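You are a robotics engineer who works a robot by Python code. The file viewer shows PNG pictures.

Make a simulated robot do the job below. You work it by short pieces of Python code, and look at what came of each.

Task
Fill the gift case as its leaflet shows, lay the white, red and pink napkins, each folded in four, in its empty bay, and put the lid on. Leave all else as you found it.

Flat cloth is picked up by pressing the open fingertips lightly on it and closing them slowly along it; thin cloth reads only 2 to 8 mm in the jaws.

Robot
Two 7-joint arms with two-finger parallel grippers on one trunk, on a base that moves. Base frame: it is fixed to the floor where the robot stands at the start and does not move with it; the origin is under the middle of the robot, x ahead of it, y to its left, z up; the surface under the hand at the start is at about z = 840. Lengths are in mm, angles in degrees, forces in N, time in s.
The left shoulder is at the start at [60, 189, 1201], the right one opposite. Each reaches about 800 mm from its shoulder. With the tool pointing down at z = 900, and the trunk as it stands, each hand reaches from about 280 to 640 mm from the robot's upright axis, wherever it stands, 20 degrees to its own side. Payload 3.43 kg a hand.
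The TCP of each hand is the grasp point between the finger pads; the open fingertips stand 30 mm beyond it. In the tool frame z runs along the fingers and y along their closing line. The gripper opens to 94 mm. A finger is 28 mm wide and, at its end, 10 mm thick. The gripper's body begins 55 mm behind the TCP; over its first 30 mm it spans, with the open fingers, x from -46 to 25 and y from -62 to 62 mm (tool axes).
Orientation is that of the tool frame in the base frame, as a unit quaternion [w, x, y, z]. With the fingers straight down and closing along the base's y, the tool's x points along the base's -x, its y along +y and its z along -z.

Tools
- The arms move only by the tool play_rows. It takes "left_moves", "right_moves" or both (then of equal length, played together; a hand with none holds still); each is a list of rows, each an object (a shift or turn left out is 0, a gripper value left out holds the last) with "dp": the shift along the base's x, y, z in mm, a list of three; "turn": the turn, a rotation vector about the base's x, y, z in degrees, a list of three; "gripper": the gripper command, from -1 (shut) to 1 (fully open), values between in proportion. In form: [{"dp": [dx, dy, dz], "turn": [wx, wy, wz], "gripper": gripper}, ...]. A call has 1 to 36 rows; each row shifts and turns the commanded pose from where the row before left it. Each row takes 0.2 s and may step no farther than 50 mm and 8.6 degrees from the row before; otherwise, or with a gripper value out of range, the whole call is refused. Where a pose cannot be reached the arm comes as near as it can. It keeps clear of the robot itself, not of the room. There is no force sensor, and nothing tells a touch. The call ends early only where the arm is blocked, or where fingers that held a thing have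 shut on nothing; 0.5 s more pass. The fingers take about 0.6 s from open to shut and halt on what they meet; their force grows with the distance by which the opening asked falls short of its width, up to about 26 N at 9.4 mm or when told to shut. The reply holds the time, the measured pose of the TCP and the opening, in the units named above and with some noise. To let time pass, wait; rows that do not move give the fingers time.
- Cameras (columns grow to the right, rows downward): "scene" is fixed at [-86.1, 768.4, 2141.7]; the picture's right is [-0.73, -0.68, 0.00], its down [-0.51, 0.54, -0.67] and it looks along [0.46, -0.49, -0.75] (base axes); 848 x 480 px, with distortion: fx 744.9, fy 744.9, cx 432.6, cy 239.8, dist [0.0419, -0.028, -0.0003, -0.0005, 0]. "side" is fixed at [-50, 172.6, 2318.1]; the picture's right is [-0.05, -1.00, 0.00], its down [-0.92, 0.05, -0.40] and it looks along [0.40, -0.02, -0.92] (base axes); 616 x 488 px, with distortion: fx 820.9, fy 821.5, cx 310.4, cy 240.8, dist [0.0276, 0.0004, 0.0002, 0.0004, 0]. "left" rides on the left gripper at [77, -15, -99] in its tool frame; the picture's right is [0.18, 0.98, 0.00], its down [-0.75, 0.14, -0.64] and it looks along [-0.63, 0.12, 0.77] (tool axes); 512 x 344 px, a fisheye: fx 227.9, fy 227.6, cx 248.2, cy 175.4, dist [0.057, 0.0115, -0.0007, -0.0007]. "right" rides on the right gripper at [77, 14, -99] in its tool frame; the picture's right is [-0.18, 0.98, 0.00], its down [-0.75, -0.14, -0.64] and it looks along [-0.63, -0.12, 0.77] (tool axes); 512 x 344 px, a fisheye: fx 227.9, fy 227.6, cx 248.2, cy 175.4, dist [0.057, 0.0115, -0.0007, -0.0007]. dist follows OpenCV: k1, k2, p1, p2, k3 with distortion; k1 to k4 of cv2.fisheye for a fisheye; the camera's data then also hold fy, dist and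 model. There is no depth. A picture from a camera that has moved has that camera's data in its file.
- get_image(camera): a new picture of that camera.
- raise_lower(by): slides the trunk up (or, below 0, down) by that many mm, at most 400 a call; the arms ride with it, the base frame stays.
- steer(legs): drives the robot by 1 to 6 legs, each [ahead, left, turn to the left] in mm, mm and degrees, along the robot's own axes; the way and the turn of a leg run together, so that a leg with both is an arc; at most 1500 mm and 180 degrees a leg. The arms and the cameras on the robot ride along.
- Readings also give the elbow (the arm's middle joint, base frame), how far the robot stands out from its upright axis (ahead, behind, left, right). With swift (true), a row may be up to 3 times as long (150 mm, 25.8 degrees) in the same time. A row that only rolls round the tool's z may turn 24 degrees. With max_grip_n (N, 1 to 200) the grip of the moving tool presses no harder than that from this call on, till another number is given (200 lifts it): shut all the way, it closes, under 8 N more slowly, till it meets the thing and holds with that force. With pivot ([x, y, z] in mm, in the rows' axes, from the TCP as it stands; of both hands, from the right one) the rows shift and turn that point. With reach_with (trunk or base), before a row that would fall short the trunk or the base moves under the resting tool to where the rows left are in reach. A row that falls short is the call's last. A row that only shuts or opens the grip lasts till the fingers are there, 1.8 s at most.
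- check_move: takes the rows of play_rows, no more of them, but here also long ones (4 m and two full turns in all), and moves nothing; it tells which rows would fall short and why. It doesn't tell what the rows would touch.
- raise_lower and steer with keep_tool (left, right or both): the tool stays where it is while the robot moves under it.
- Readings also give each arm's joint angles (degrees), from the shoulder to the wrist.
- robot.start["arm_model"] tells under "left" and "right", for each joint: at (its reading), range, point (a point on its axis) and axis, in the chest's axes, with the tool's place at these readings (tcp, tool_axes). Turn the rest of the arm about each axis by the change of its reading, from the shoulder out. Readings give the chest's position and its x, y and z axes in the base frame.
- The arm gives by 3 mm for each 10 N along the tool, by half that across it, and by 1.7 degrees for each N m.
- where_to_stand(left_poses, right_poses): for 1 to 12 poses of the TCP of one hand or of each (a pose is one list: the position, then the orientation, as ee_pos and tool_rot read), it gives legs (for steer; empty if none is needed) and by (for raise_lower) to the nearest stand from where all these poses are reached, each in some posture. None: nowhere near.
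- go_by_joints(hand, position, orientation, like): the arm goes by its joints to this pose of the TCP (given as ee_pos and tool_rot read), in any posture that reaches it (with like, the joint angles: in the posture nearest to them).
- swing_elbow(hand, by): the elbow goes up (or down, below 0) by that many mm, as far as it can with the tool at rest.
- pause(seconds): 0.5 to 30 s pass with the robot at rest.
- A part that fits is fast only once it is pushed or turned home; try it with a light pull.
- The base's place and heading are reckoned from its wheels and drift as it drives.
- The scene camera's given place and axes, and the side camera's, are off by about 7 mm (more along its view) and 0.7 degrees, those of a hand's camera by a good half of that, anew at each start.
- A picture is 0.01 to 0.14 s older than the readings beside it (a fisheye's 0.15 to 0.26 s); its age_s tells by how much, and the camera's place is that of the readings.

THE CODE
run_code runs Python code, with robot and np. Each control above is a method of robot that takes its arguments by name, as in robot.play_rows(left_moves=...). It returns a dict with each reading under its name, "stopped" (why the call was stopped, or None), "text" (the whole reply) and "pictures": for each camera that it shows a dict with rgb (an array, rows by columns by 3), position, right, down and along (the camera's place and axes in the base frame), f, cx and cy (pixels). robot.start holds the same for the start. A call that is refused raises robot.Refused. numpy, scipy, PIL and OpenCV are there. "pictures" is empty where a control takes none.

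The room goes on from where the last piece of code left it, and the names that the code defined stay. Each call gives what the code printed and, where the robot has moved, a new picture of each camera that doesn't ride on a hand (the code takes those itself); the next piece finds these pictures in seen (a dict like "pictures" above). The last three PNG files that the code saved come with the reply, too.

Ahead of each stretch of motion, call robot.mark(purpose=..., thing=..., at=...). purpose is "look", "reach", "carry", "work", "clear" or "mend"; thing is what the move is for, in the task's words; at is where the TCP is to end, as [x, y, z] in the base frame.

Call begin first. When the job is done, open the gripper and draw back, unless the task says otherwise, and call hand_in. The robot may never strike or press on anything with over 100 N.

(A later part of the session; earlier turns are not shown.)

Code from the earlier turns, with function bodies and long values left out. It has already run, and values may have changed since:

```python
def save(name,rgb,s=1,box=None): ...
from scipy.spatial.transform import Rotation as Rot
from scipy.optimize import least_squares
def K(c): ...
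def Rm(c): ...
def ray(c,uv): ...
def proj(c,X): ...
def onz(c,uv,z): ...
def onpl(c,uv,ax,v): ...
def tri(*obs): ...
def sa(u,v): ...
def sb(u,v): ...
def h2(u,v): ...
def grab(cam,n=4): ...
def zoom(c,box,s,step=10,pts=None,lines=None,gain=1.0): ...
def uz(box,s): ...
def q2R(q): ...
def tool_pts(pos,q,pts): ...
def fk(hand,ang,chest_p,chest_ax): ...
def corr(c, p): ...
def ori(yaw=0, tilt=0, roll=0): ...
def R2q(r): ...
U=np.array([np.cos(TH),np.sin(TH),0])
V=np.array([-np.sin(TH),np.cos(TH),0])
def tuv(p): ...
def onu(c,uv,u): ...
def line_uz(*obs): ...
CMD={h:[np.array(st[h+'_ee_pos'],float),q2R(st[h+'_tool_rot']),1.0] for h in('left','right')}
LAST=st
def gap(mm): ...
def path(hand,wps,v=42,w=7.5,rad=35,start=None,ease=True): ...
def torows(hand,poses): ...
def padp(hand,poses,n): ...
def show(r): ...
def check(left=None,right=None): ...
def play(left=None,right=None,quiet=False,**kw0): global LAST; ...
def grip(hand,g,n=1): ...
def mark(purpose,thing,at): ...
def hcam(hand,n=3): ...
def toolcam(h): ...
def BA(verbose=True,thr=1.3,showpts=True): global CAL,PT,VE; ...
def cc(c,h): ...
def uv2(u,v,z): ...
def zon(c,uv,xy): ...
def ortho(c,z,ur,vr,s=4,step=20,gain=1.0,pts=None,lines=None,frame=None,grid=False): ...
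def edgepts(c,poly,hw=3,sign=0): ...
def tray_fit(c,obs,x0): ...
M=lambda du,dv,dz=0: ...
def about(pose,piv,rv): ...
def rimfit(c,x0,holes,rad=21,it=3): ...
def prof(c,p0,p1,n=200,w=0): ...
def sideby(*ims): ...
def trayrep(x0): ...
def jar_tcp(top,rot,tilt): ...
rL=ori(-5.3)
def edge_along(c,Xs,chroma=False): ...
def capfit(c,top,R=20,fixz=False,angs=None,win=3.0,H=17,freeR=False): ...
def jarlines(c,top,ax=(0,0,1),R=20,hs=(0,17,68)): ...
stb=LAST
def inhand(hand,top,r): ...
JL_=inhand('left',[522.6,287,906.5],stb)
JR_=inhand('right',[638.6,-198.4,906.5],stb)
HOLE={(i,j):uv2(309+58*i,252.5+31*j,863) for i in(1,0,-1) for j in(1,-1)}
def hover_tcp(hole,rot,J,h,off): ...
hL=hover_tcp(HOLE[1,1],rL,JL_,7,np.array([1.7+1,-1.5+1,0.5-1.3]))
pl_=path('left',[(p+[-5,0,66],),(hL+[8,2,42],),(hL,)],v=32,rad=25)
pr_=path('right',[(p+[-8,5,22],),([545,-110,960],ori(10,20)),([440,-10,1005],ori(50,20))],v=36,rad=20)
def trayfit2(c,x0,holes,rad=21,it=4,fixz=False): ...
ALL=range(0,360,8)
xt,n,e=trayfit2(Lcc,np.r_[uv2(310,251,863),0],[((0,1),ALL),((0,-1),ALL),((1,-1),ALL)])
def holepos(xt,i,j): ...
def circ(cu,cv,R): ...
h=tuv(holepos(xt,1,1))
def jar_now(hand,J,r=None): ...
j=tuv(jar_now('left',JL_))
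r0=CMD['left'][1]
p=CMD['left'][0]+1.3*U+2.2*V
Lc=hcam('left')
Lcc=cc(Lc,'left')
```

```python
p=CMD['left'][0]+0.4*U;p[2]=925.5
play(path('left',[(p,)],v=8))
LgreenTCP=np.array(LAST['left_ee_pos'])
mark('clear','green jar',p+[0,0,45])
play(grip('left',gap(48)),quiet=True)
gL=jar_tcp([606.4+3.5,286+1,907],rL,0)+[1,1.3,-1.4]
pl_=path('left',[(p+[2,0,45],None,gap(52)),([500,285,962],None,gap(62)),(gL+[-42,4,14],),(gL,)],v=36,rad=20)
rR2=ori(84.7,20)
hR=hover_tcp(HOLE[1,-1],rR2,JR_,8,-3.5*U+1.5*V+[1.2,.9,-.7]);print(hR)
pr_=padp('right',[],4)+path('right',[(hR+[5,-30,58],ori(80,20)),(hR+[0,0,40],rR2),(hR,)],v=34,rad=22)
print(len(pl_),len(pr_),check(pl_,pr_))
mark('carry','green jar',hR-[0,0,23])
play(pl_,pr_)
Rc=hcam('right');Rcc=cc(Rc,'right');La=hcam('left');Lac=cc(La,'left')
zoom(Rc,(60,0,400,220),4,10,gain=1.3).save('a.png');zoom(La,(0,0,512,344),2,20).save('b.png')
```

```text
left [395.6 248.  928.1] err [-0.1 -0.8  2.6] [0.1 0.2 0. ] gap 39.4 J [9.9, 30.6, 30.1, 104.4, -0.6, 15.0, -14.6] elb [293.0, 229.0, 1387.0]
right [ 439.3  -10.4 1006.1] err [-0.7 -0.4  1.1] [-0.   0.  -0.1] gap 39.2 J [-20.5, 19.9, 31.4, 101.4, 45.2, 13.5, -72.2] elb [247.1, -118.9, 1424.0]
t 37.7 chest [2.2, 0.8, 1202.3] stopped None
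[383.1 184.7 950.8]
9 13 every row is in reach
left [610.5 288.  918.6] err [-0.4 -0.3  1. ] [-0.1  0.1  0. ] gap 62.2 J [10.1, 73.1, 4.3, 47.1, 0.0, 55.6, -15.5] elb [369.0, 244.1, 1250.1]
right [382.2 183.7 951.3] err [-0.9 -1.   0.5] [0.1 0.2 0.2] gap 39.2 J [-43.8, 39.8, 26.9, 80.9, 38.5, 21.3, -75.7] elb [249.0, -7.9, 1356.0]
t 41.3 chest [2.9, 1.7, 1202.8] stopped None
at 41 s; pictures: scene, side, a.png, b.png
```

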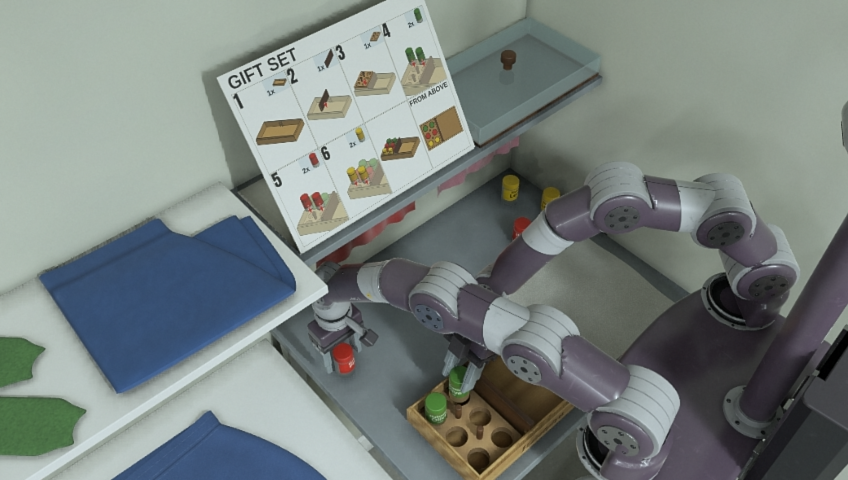

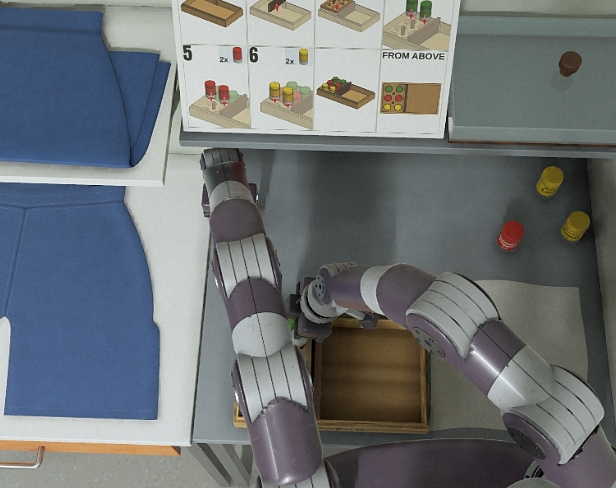

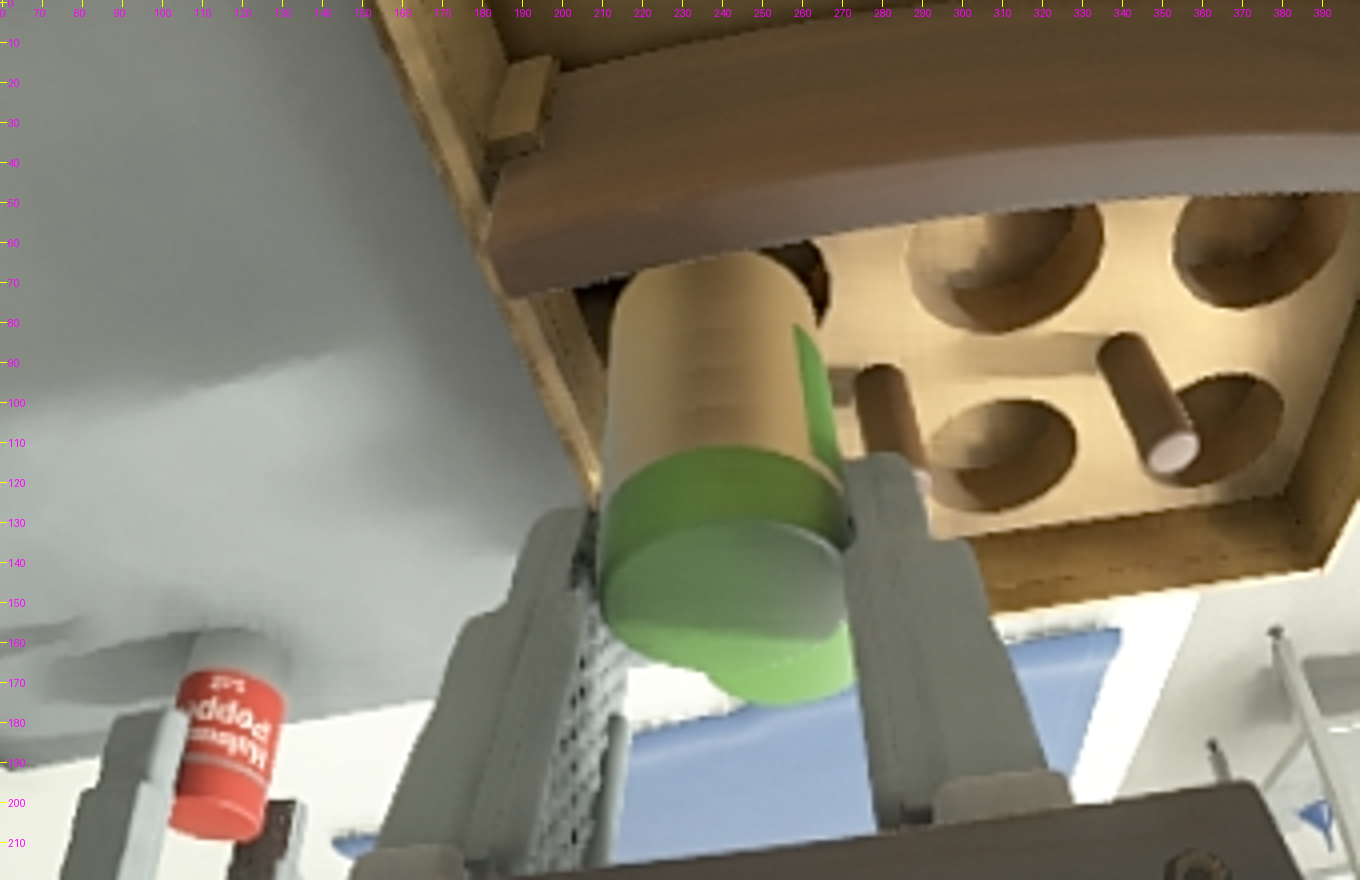

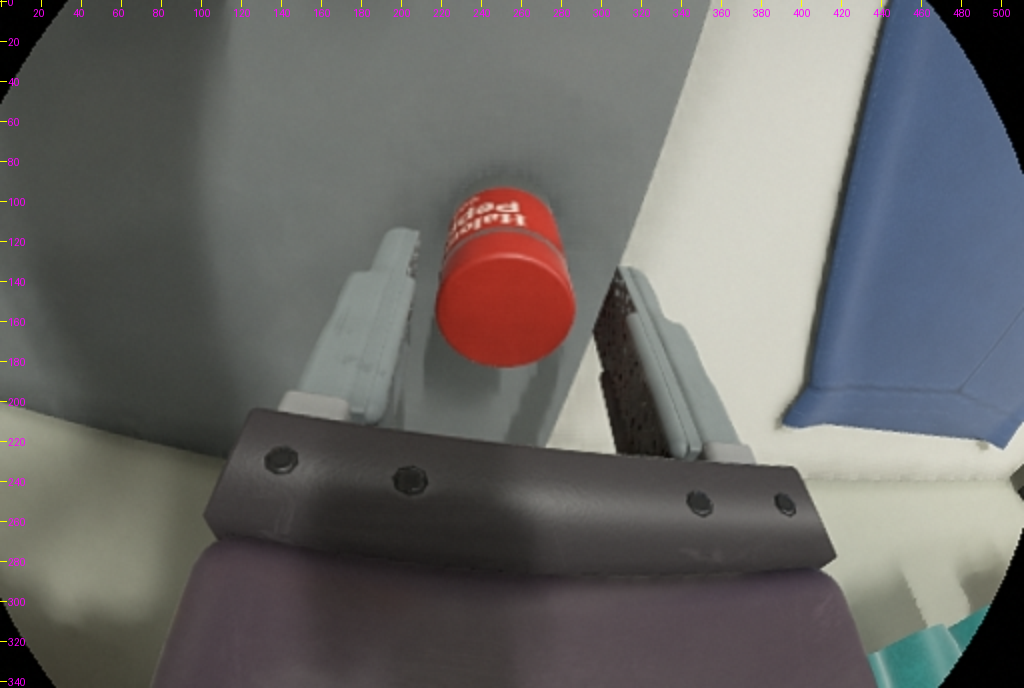

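```python
xr,n,e=trayfit2(Rcc,np.r_[uv2(305,254,862),0],[((0,-1),range(-10,200,6)),((-1,-1),range(-10,180,6)),((0,1),range(60,350,6)),((-1,1),range(100,320,6))]);print(tuv(xr[:3]),np.degrees(xr[3]),n,e)
h=tuv(holepos(xr,1,-1));j=tuv(jar_now('right',JR_));print(h,j)
sideby(ortho(Rcc,xr[2],(225,395),(190,320),5,10,gain=1.2,lines=[circ(*tuv(holepos(xr,i,jj))[:2],21) for i in(1,0,-1) for jj in(1,-1)]),ortho(Rcc,j[2]-66.5,(h[0]-28,h[0]+28),(h[1]-30,h[1]+25),12,5,gain=1.3,lines=[circ(j[0],j[1],19.6)])).save('a.png')
tl=capfit(Lac,[608.5,286,907],freeR=True);print(tl, inhand('left',tl[0],LAST))
```

```text
[303.6 255.5 857. ] 0.11088653378764417 153 0.087668752937752
[361.7 224.6 857. ] [363.8 223.  937.8]
(array([609.9, 285.5, 907. ]), np.float64(19.98098813619894), 35, 0.02036866388312575) [ 0.3 -2.5 11.6]
at 41 s; pictures: a.png
```

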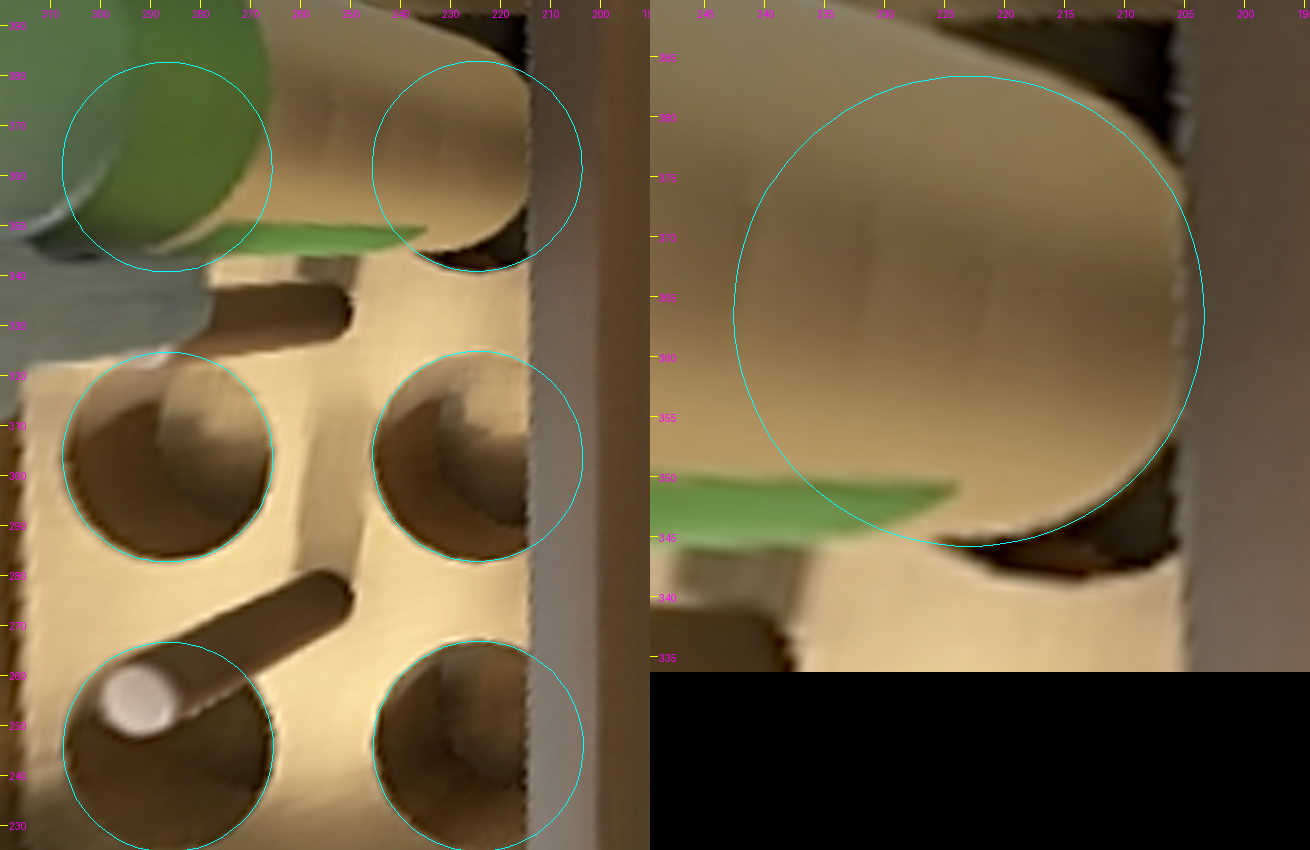

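```python
x6,n,e=rimfit(Rcc,np.r_[xr[:3],0,0,0],[((0,-31),range(-10,200,6)),((-58,-31),range(-10,180,6)),((0,31),range(60,350,6)),((-58,31),range(100,320,6))]);print(tuv(x6[:3]),np.degrees(x6[3:])@np.array([U,V,[0,0,1]]).T,n,e)
r0=CMD['right'][1];p=CMD['right'][0]-2.5*U+1.1*V
pr_=[(p-[0,0,3],r0,-1),(p-[0,0,8],r0,-1),(p-[0,0,13],r0,-1),(p-[0,0,18],r0,-1)]
q=CMD['left'][0]-2.2*V-.8*U
pl_=[(q,rL,gap(52)),(q,rL,-1),(q,rL,-1),(q,rL,-1)]
play(pl_,pr_)
Rc=hcam('right');Rcc=cc(Rc,'right')
zoom(Rc,(150,20,340,200),6,10,gain=1.3).save('a.png')
xr2,n,e=trayfit2(Rcc,xr,[((0,-1),range(20,170,6)),((-1,-1),range(20,160,6)),((0,1),range(60,350,6)),((-1,1),range(100,320,6))]);print(tuv(xr2[:3]),np.degrees(xr2[3]),n,e)
```

```text
[303.2 256.4 855.8] [-0.   0.1  0.2] 146 0.3543540456784611
left [609.7 285.3 918.2] err [-0.2 -0.9  0.6] [ 0.1  0.2 -0.1] gap 39.4 J [9.8, 72.7, 4.5, 47.5, -0.2, 55.2, -15.0] elb [370.1, 241.9, 1250.9]
right [380.3 185.8 933.6] err [-0.4 -0.2  0.8] [-0.1  0.3 -0. ] gap 39.2 J [-44.2, 41.8, 28.4, 79.0, 40.9, 20.0, -77.8] elb [250.9, -3.0, 1342.1]
t 43.1 chest [2.7, 1.8, 1202.8] stopped None
[304.1 254.1 859.1] -1.3640792740809602 58 0.3169458616835499
at 43 s; pictures: scene, side, a.png
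```

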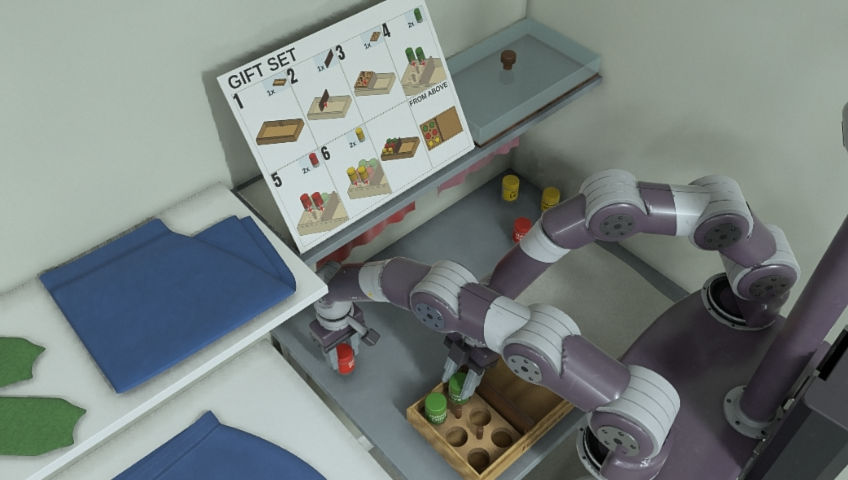

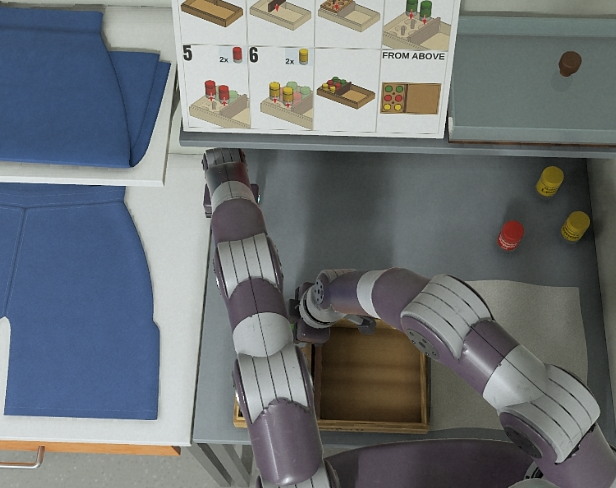

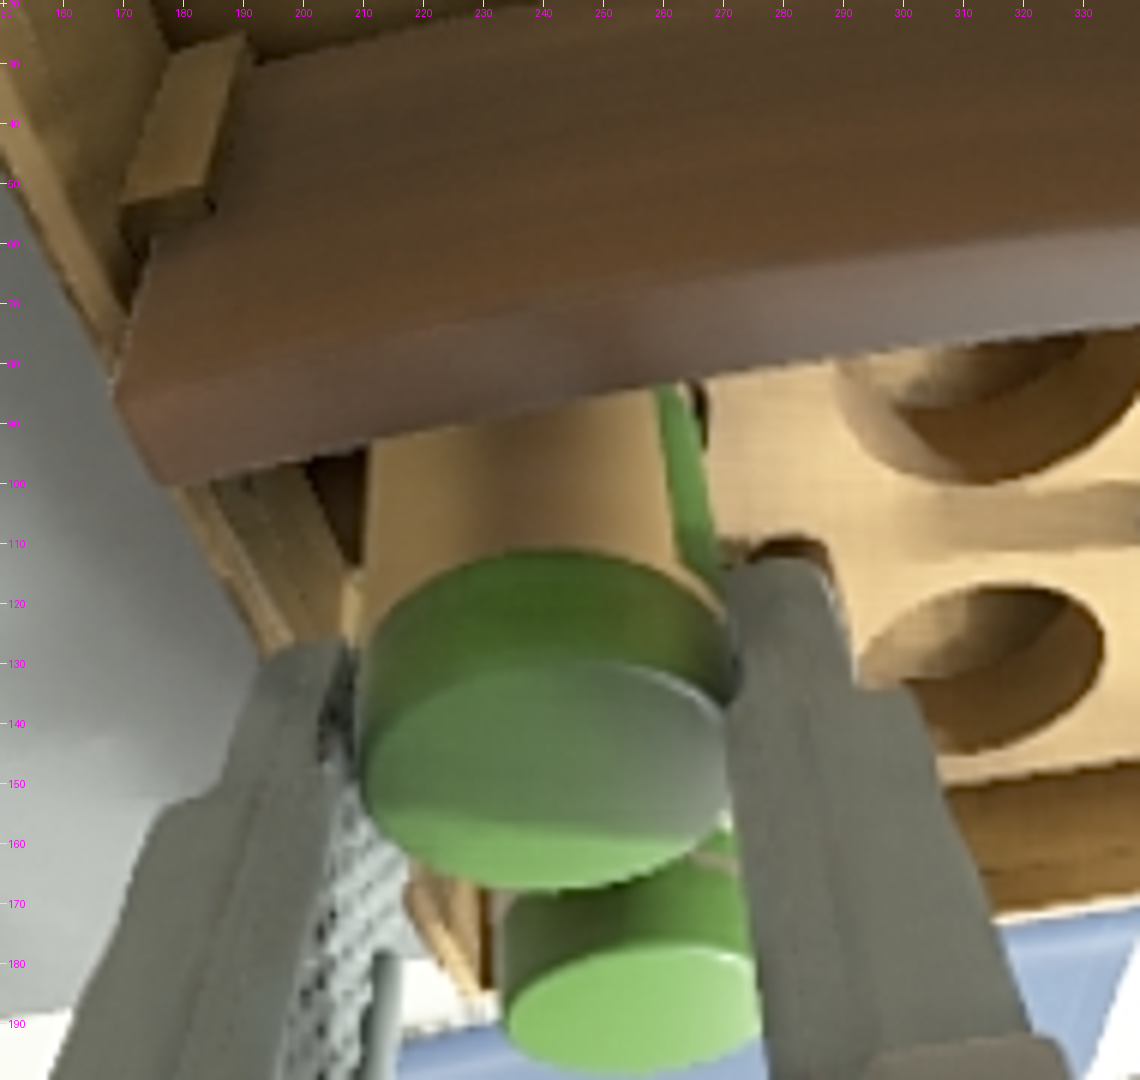

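```python
p=CMD['right'][0].copy();p[2]=922.5
play(None,path('right',[(p,)],v=6))
La=hcam('left');Lac=cc(La,'left');stb=LAST
tl=capfit(Lac,[609.5,285.5,907],fixz=True,R=19.6,angs=np.arange(-60,61,4));print(tl, inhand('left',tl[0],LAST))
Rc=hcam('right');zoom(Rc,(150,20,340,220),5,10,gain=1.3).save('a.png')
zoom(La,(190,70,330,200),8,10,lines=jarlines(Lac,tl[0],R=19.6,hs=(0,14,67)),gain=1.3).save('b.png')
```

```text
left [608.8 285.  918.1] err [-1.1 -1.2  0.5] [0.  0.2 0. ] gap 39.4 J [9.8, 73.1, 4.4, 47.2, -0.1, 55.4, -15.2] elb [370.0, 243.0, 1250.1]
right [380.  186.4 929.1] err [-0.7  0.4  6.6] [ 0.2  0.3 -0. ] gap 39.4 J [-44.0, 42.4, 29.1, 77.9, 42.2, 20.0, -79.3] elb [253.0, -2.0, 1338.2]
t 44.1 chest [1.1, 1.1, 1202.6] stopped None
(array([609.7, 286. , 907. ]), 19.6, 31, 0.0973904135537964) [-0.9  1.1 11.1]
at 44 s; pictures: scene, side, a.png, b.png
```

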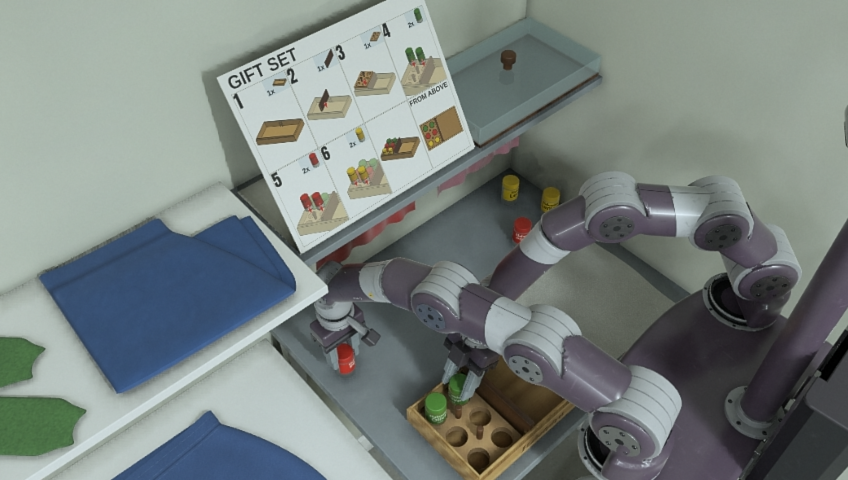

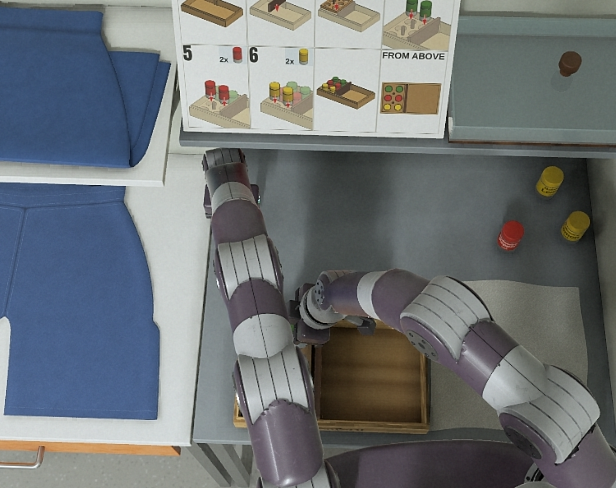

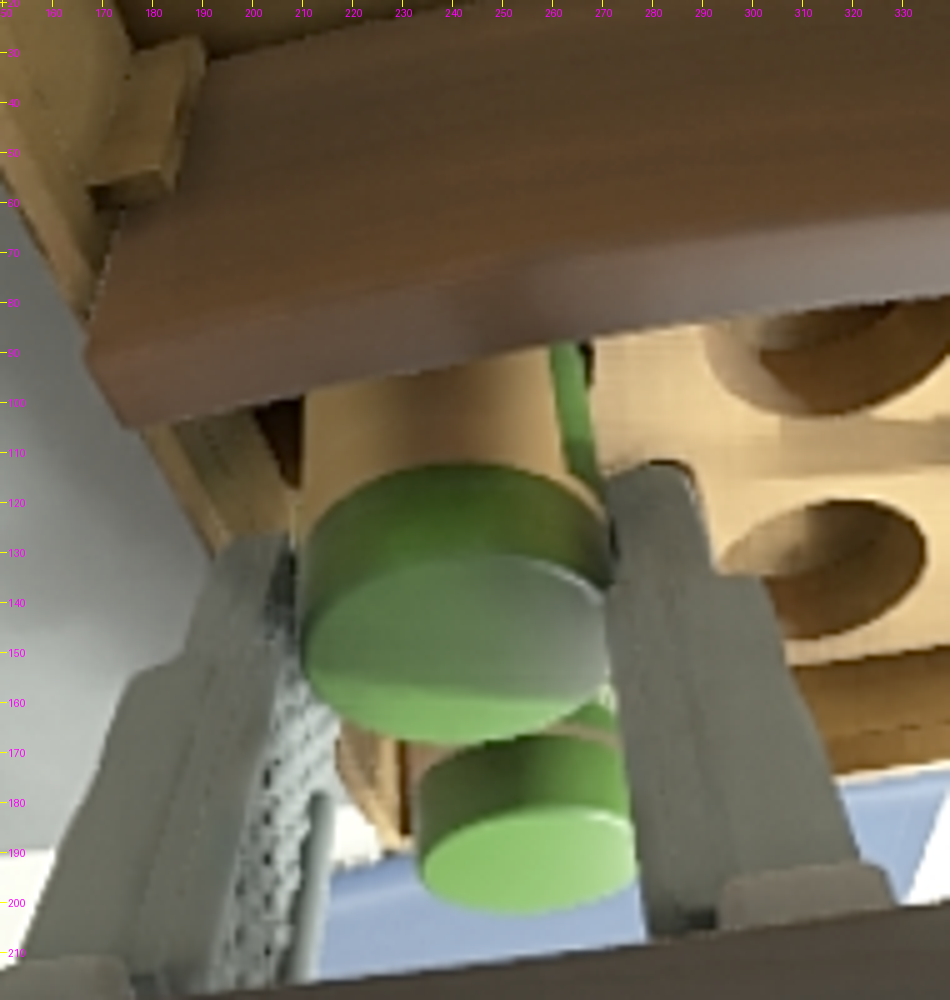

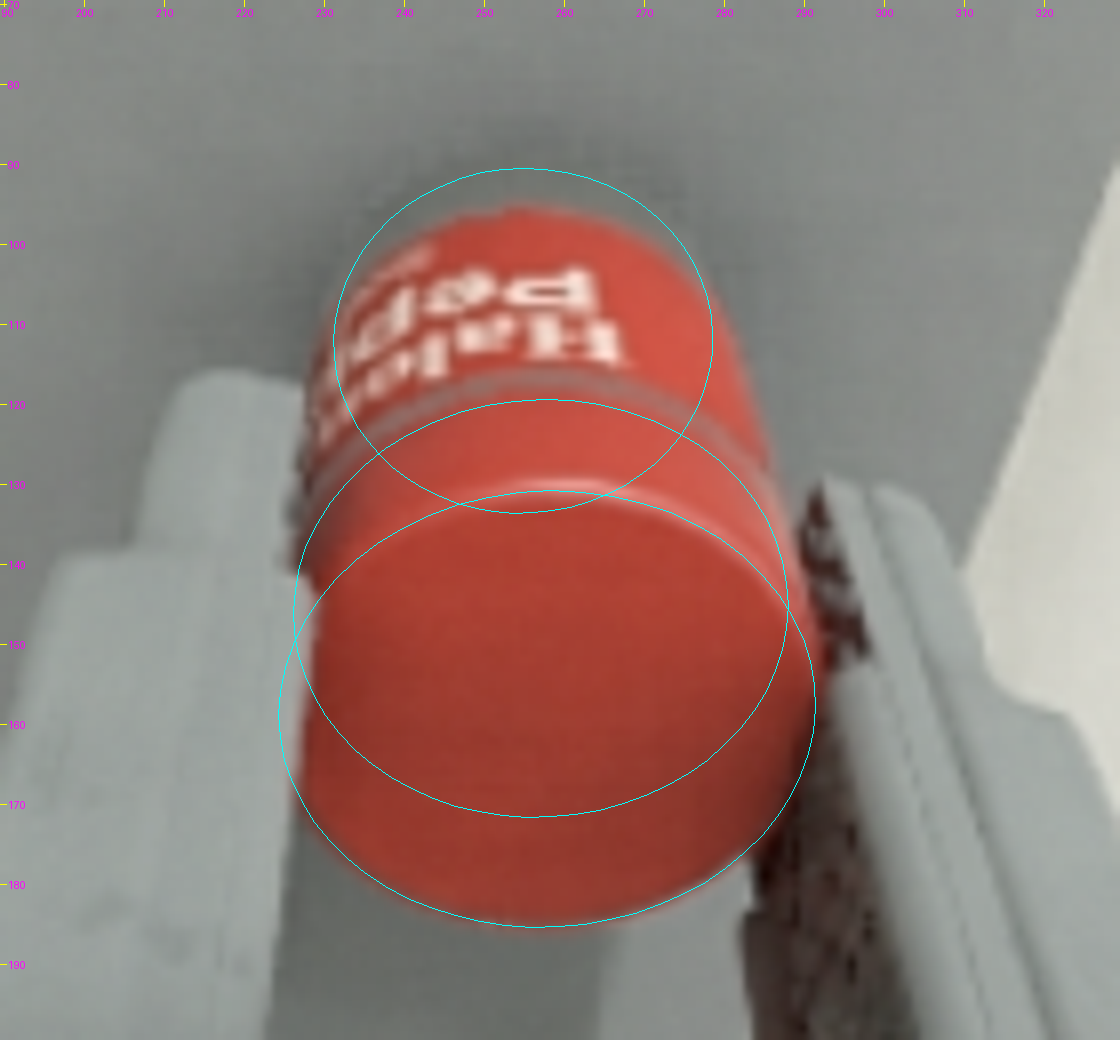

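```python
JL_=np.array([0.2,1.2,11.6])
RgreenTCP=np.array(LAST['right_ee_pos'])
p=CMD['right'][0].copy();p[2]=928;r0=CMD['right'][1]
mark('clear','green jar',p+[0,0,50])
play(None,[(p,r0,-1),(p,r0,gap(47))],quiet=True)
rR=ori(-5.3,20);gR=jar_tcp([559.8,-225.2,906.5],rR,20)+[.9,1.4,-.9]
pr_=path('right',[(p+[0,-6,48],None,gap(50)),([455,-30,992],ori(35,20),gap(62)),(gR+[-16,4,42],rR),(gR,None,gap(56))],v=44,w=8,rad=25)
hL=holepos(xt,0,1)*[1,1,0]+[0,0,864+66.5+7]-rL.apply(JL_)+1.0*U+[.4,.9,-.8];print(hL)
p=CMD['left'][0]
pl_=padp('left',[],2)+path('left',[(p+[-25,-2,26],),([480,278,1000],),(hL+[4,0,62],),(hL,)],v=38,rad=22)
print(len(pl_),len(pr_),check(pl_,pr_))
mark('carry','red jar',hL-[0,0,22])
play(pl_,pr_)
Lc=hcam('left');Lcc=cc(Lc,'left');Ra=hcam('right');Rac=cc(Ra,'right')
zoom(Lc,(100,0,400,220),4.5,10,gain=1.3).save('a.png')
tr=capfit(Rac,[559.8,-225.2,906.5],fixz=True,R=19.5);print(tr,inhand('right',tr[0],LAST))
zoom(Ra,(160,50,340,200),6,10,lines=jarlines(Rac,tr[0],R=19.6,hs=(0,14,67)),gain=1.1).save('b.png')
```

```text
[337.3 254.3 948.3]
13 15 every row is in reach
left [336.8 253.8 949.4] err [-0.5 -0.5  1.1] [0.1 0.1 0. ] gap 39.4 J [13.2, 23.6, 28.8, 119.6, -0.6, 8.0, -17.9] elb [264.9, 236.9, 1417.9]
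right [ 552.5 -225.1  920.1] err [-0.8 -2.   1.3] [ 0.1 -0.1 -0. ] gap 56.3 J [4.1, 44.0, 25.3, 84.6, -3.0, 5.9, 4.2] elb [330.1, -208.0, 1341.0]
t 48.9 chest [2.4, 0.3, 1203.2] stopped None
(array([ 556.7, -224.3,  906.5]), 19.5, 35, 0.1135235016657532) [ 0.8  1.2 14.2]
at 49 s; pictures: scene, side, a.png, b.png
```

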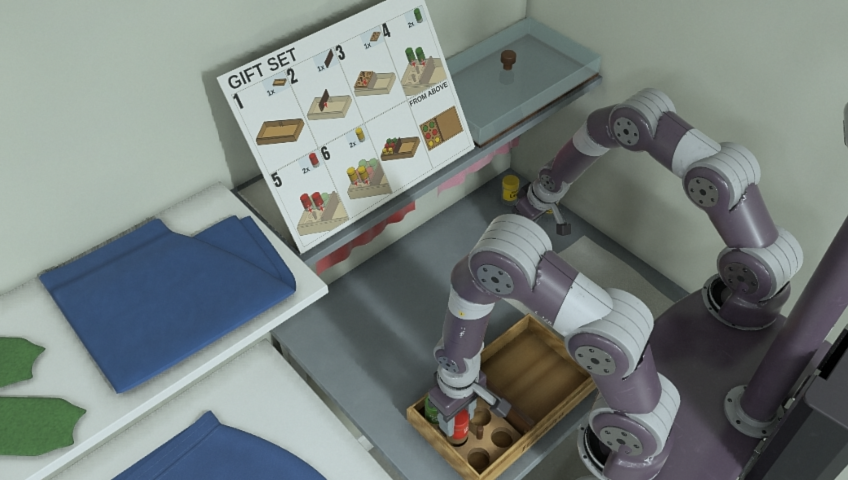

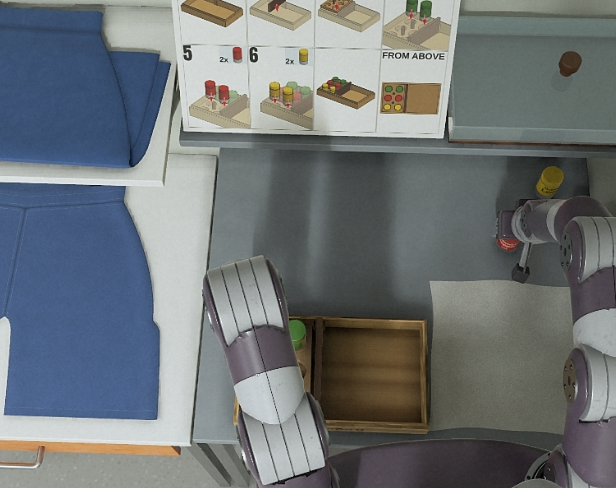

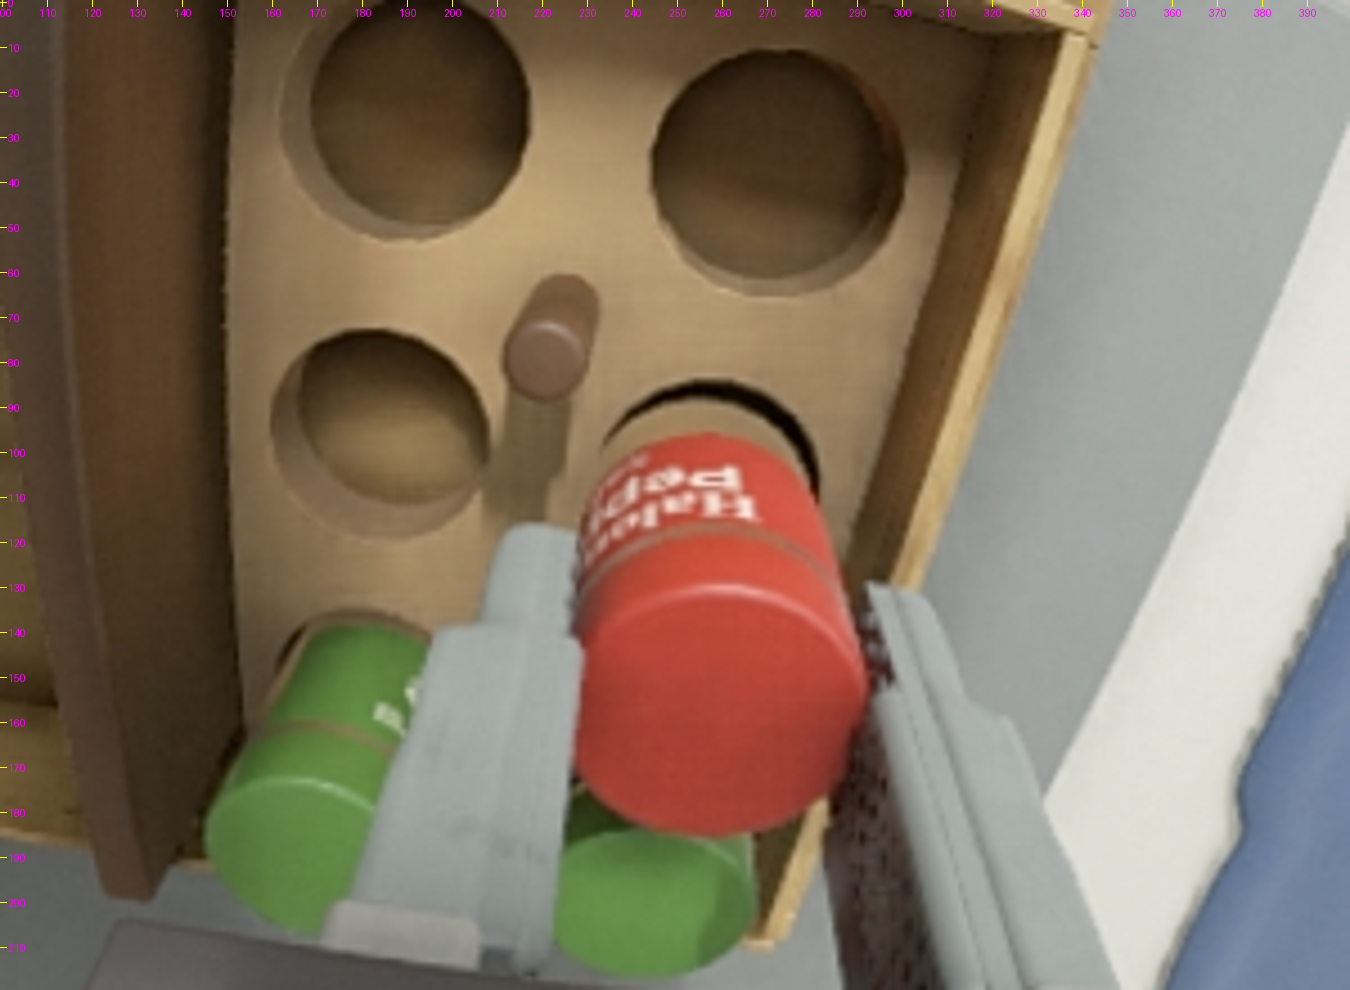

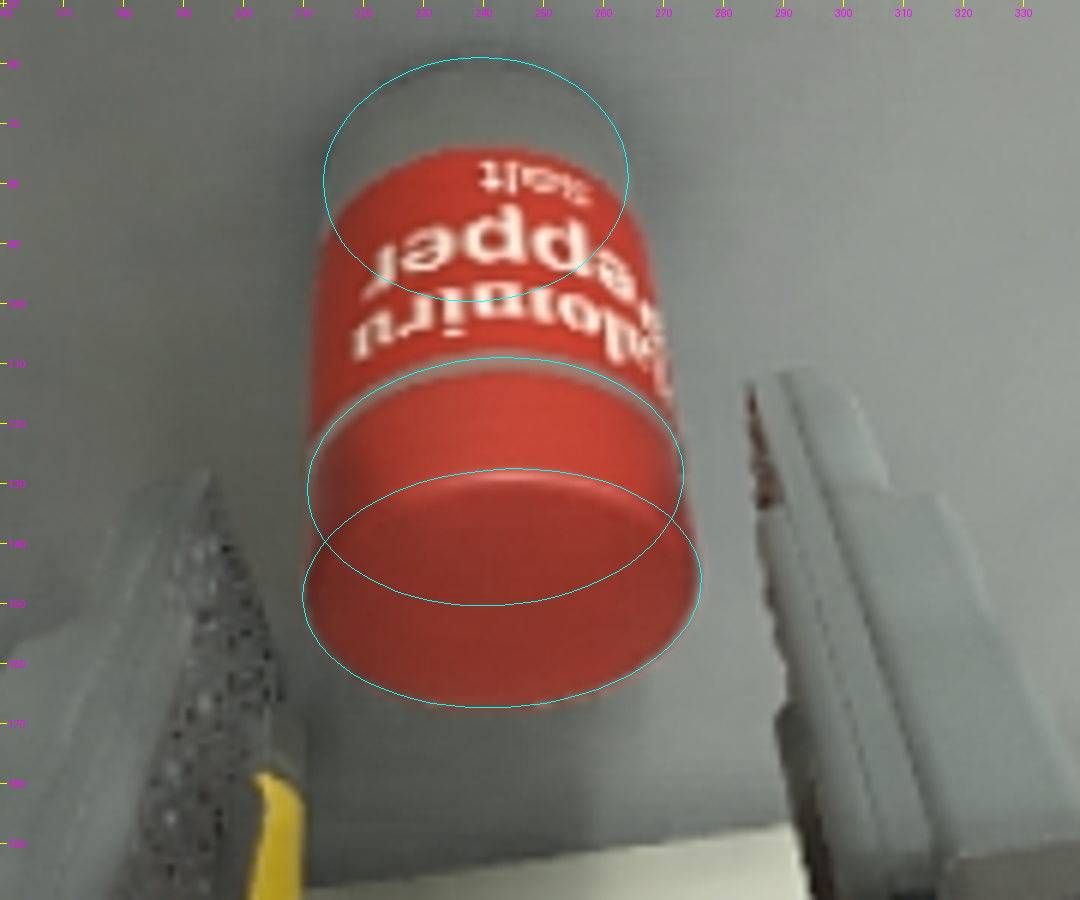

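```python
xt2,n,e=trayfit2(Lcc,xt,[((-1,1),ALL),((-1,-1),ALL),((0,-1),ALL)]);print(tuv(xt2[:3]),np.degrees(xt2[3]),n,e)
h=tuv(holepos(xt2,0,1));j=tuv(jar_now('left',JL_));print(h,j)
sideby(ortho(Lcc,xt2[2],(h[0]-30,h[0]+15),(h[1]-28,h[1]+28),12,5,gain=1.3,lines=[circ(h[0],h[1],21)]),ortho(Lcc,j[2]-66.5,(h[0]-30,h[0]+15),(h[1]-28,h[1]+28),12,5,gain=1.3,lines=[circ(j[0],j[1],19.6)])).save('a.png')
ortho(Lcc,916.5,(335,400),(190,315),8,5,gain=1.2,lines=[circ(*tuv(holepos(xt2,1,jj))[:2],19.6) for jj in(1,-1)]).save('b.png')
```

```text
[310.4 255.3 865.9] -0.10171525726983799 124 0.10128455598874453
[310.5 286.3 865.9] [311.7 285.  937.8]
at 49 s; pictures: a.png, b.png
```

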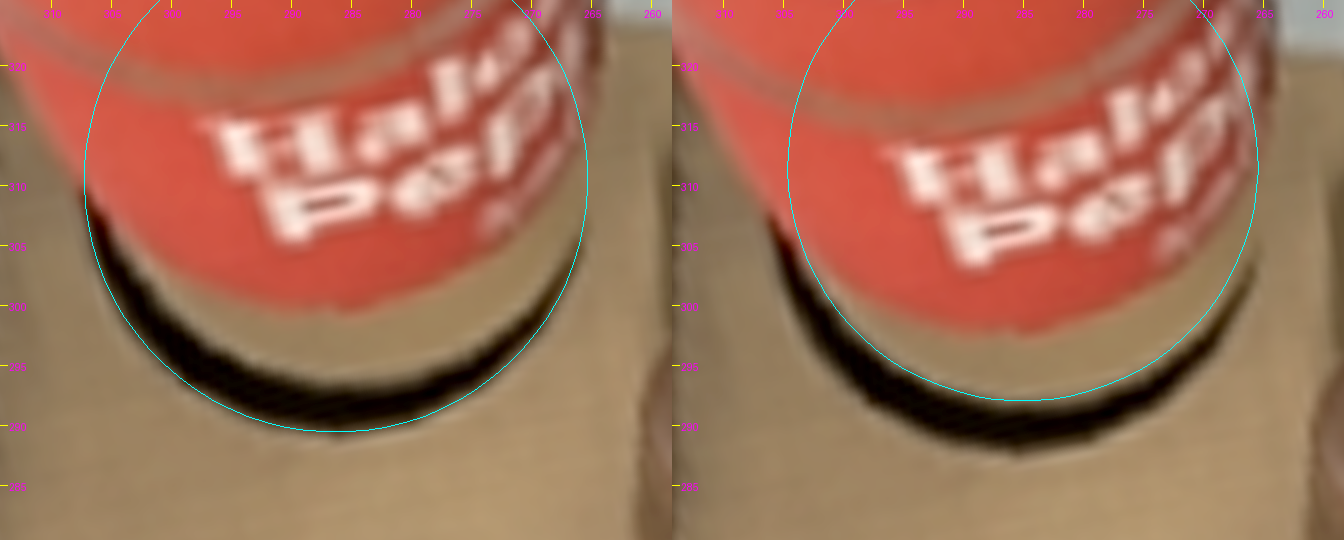

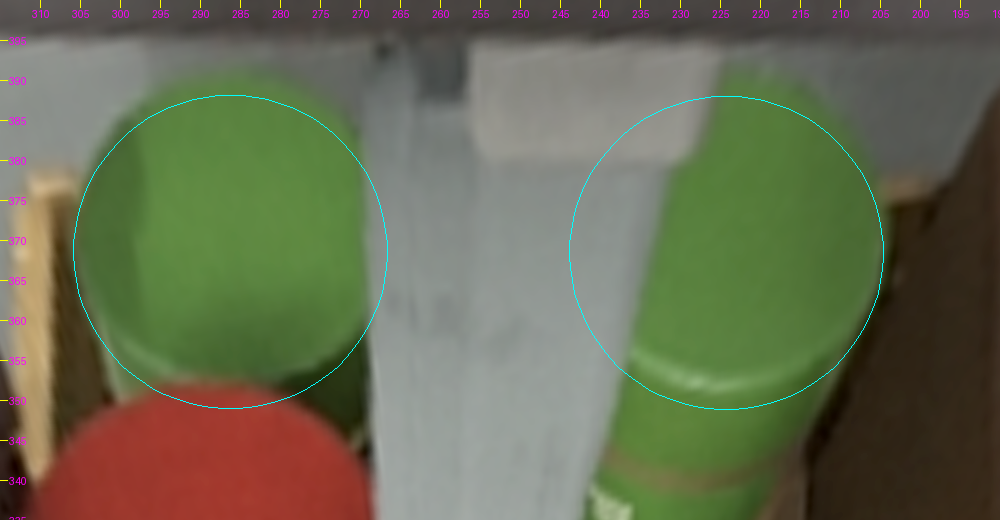

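```python
def zerr(h): return LAST[h+'_ee_pos'][2]-CMD[h][0][2]
r0=CMD['left'][1];p=CMD['left'][0]+1.0*V
q=CMD['right'][0]+1.1*V-0.5*U;rq=CMD['right'][1]
play([(p-[0,0,2],r0,-1),(p-[0,0,6],r0,-1),(p-[0,0,12],r0,-1)],[(q,rq,-1)]*3)
if zerr('left')<2:
    p[2]=925.3
    play(path('left',[(p,)],v=8))
Ra=hcam('right');Rac=cc(Ra,'right');stb=LAST
tr=capfit(Rac,[556.7,-224.3,906.5],fixz=True,R=19.4,angs=np.arange(-60,61,4));print(tr,inhand('right',tr[0],LAST))
zoom(Ra,(160,50,340,200),6,10,lines=jarlines(Rac,tr[0],R=19.6,hs=(0,14,67)),gain=1.1).save('b.png')
zoom(hcam('left'),(100,0,400,220),3,10,gain=1.3).save('a.png')
```

```text
left [336.9 254.3 937.1] err [-0.4 -1.   0.8] [0.1 0.1 0. ] gap 39.4 J [13.3, 25.6, 29.8, 118.5, -1.0, 6.1, -17.6] elb [273.1, 239.0, 1407.7]
right [ 552.2 -223.5  920.3] err [-0.7 -1.5  1.5] [ 0.1  0.1 -0. ] gap 39.2 J [3.9, 43.8, 25.4, 84.6, -3.8, 6.0, 5.2] elb [329.9, -206.8, 1342.1]
t 50.0 chest [2.5, 0.3, 1203.2] stopped None
left [337.1 254.3 926.4] err [-0.2 -1.   1.1] [0.1 0.1 0. ] gap 39.4 J [13.3, 27.4, 30.7, 117.3, -1.2, 4.6, -17.3] elb [279.9, 241.0, 1399.0]
right [ 552.5 -223.9  920.3] err [-0.4 -1.9  1.5] [ 0.1  0.1 -0. ] gap 39.2 J [4.0, 44.0, 25.3, 84.5, -3.5, 6.2, 4.9] elb [330.0, -207.9, 1342.1]
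t 51.2 chest [2.4, 0.3, 1203.2] stopped None
(array([ 557.4, -224.3,  906.5]), 19.4, 31, 0.09613493547670515) [ 0.1  0.  14.6]
at 51 s; pictures: scene, side, b.png, a.png
```

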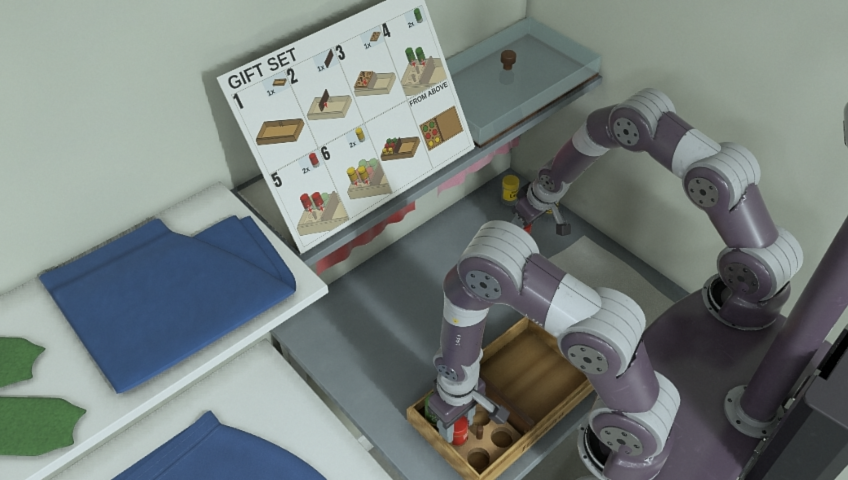

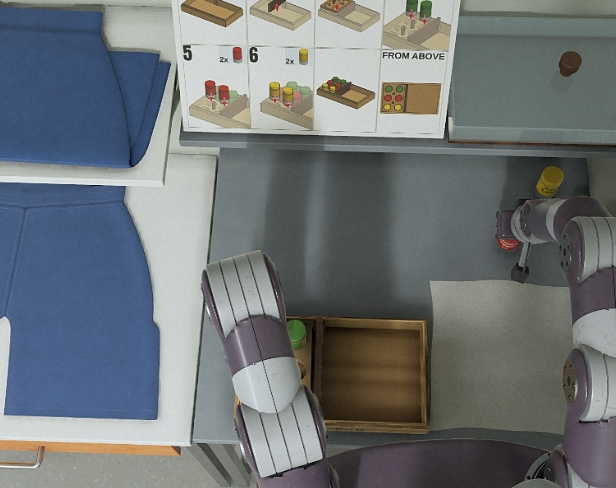

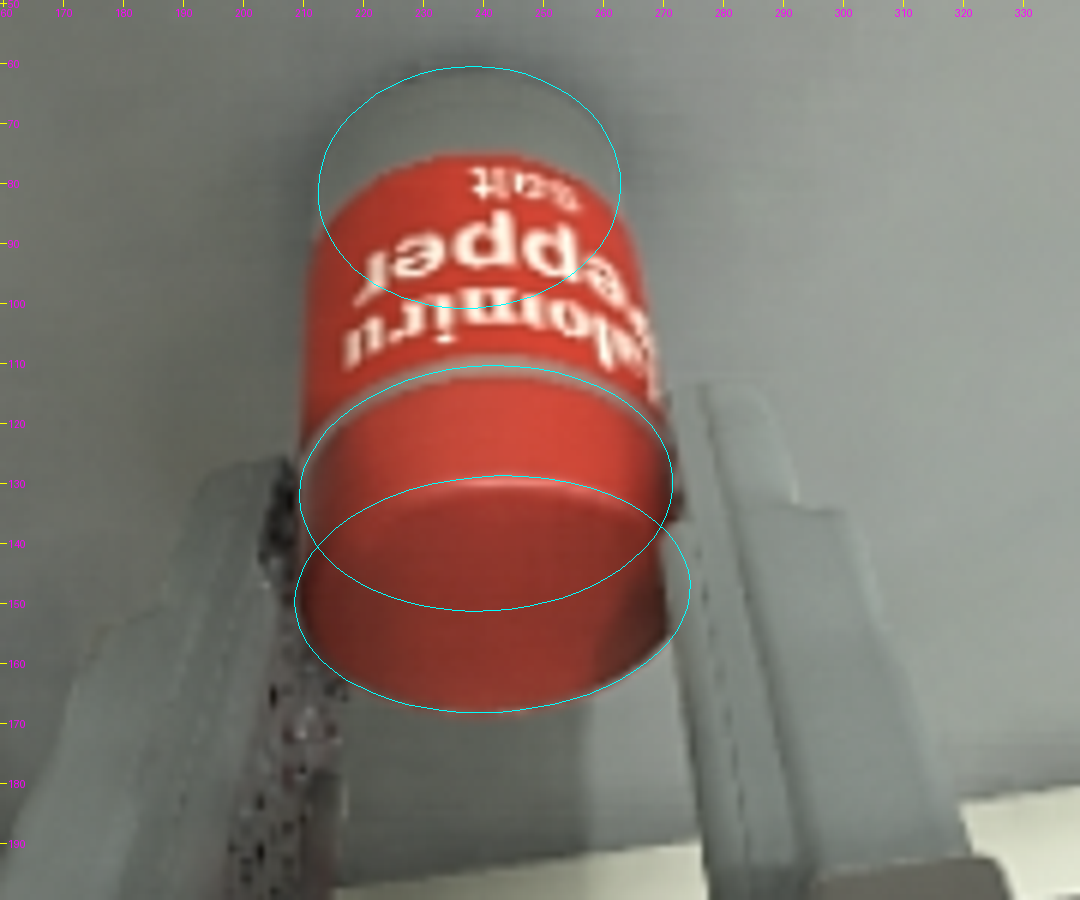

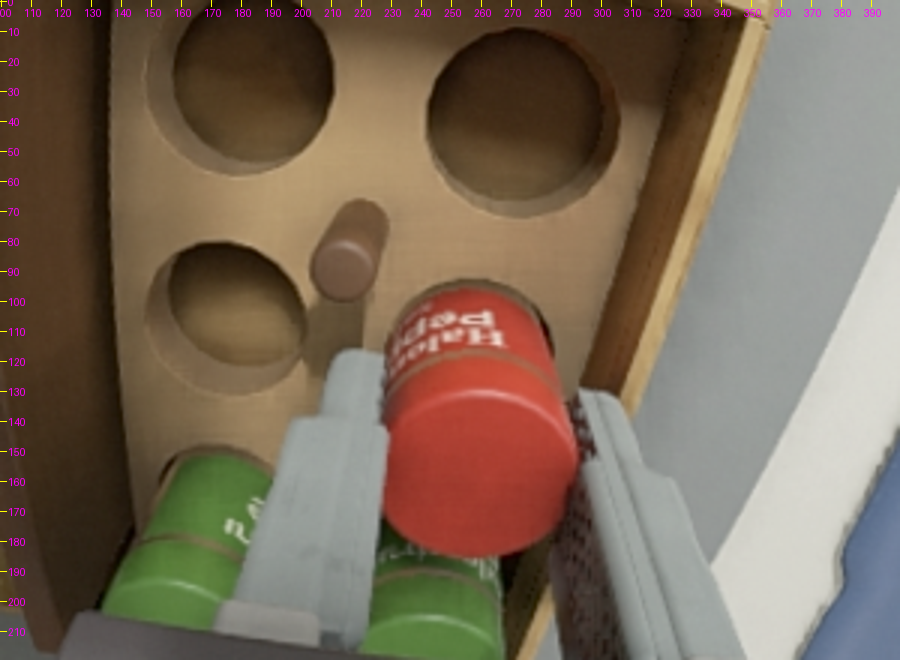

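```python
JR_=np.array([0.1,-0.1,14.5])
p=CMD['left'][0].copy()
mark('clear','red jar',[430,335,1085])
play(grip('left',gap(48)),quiet=True)
pl_=path('left',[(p+[0,4,52],),([390,320,1030],ori(-15,25)),([430,335,1085],ori(-28,65))],v=40,w=8,rad=22)
hR=holepos(xr,0,-1)*[1,1,0]+[0,0,863+66.5+8]-rR2.apply(JR_)+[.6,.6,-.7];print(hR)
p=CMD['right'][0]
pr_=path('right',[(p+[-8,8,40],),([440,-50,1015],ori(35,20)),(hR+[5,-30,68],ori(80,20)),(hR+[0,0,46],rR2),(hR,)],v=42,w=8,rad=22)
print(len(pl_),len(pr_),check(pl_,pr_))
mark('carry','red jar',hR-[0,0,23])
play(pl_,pr_)
Rc=hcam('right');Rcc=cc(Rc,'right');Lv=hcam('left');Lvc=cc(Lv,'left')
zoom(Rc,(60,0,400,220),4,10,gain=1.3).save('a.png');zoom(Lv,(0,0,512,344),3,20).rotate(180).save('b.png')
```

```text
[323.2 191.2 950.5]
11 15 left hand would fall short: row 10, 11 (row 10: joint 6 at its end (1 is at the shoulder); short by 5.0 mm and 3.0 degrees; another posture of the arm reaches the last pose; with reach_with the robot looks for a place from which the rows are in reach)
left [ 423.9  331.9 1076.8] err [-6.1 -3.1 -8.2] [2.4 6.1 2.3] gap 48.3 J [46.8, -3.0, 63.3, 92.7, 89.2, 54.5, -147.3] elb [161.0, 296.1, 1410.3]
right [ 374.4   71.3 1018.9] err [  51.2 -119.9   68.4] [  0.2   0.2 -23.3] gap 39.2 J [-35.2, 12.7, 38.4, 99.7, 39.3, 14.2, -63.1] elb [207.2, -85.1, 1431.0]
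t 54.6 chest [1.3, 0.7, 1203.1] stopped None
at 55 s; pictures: scene, side, a.png, b.png
```

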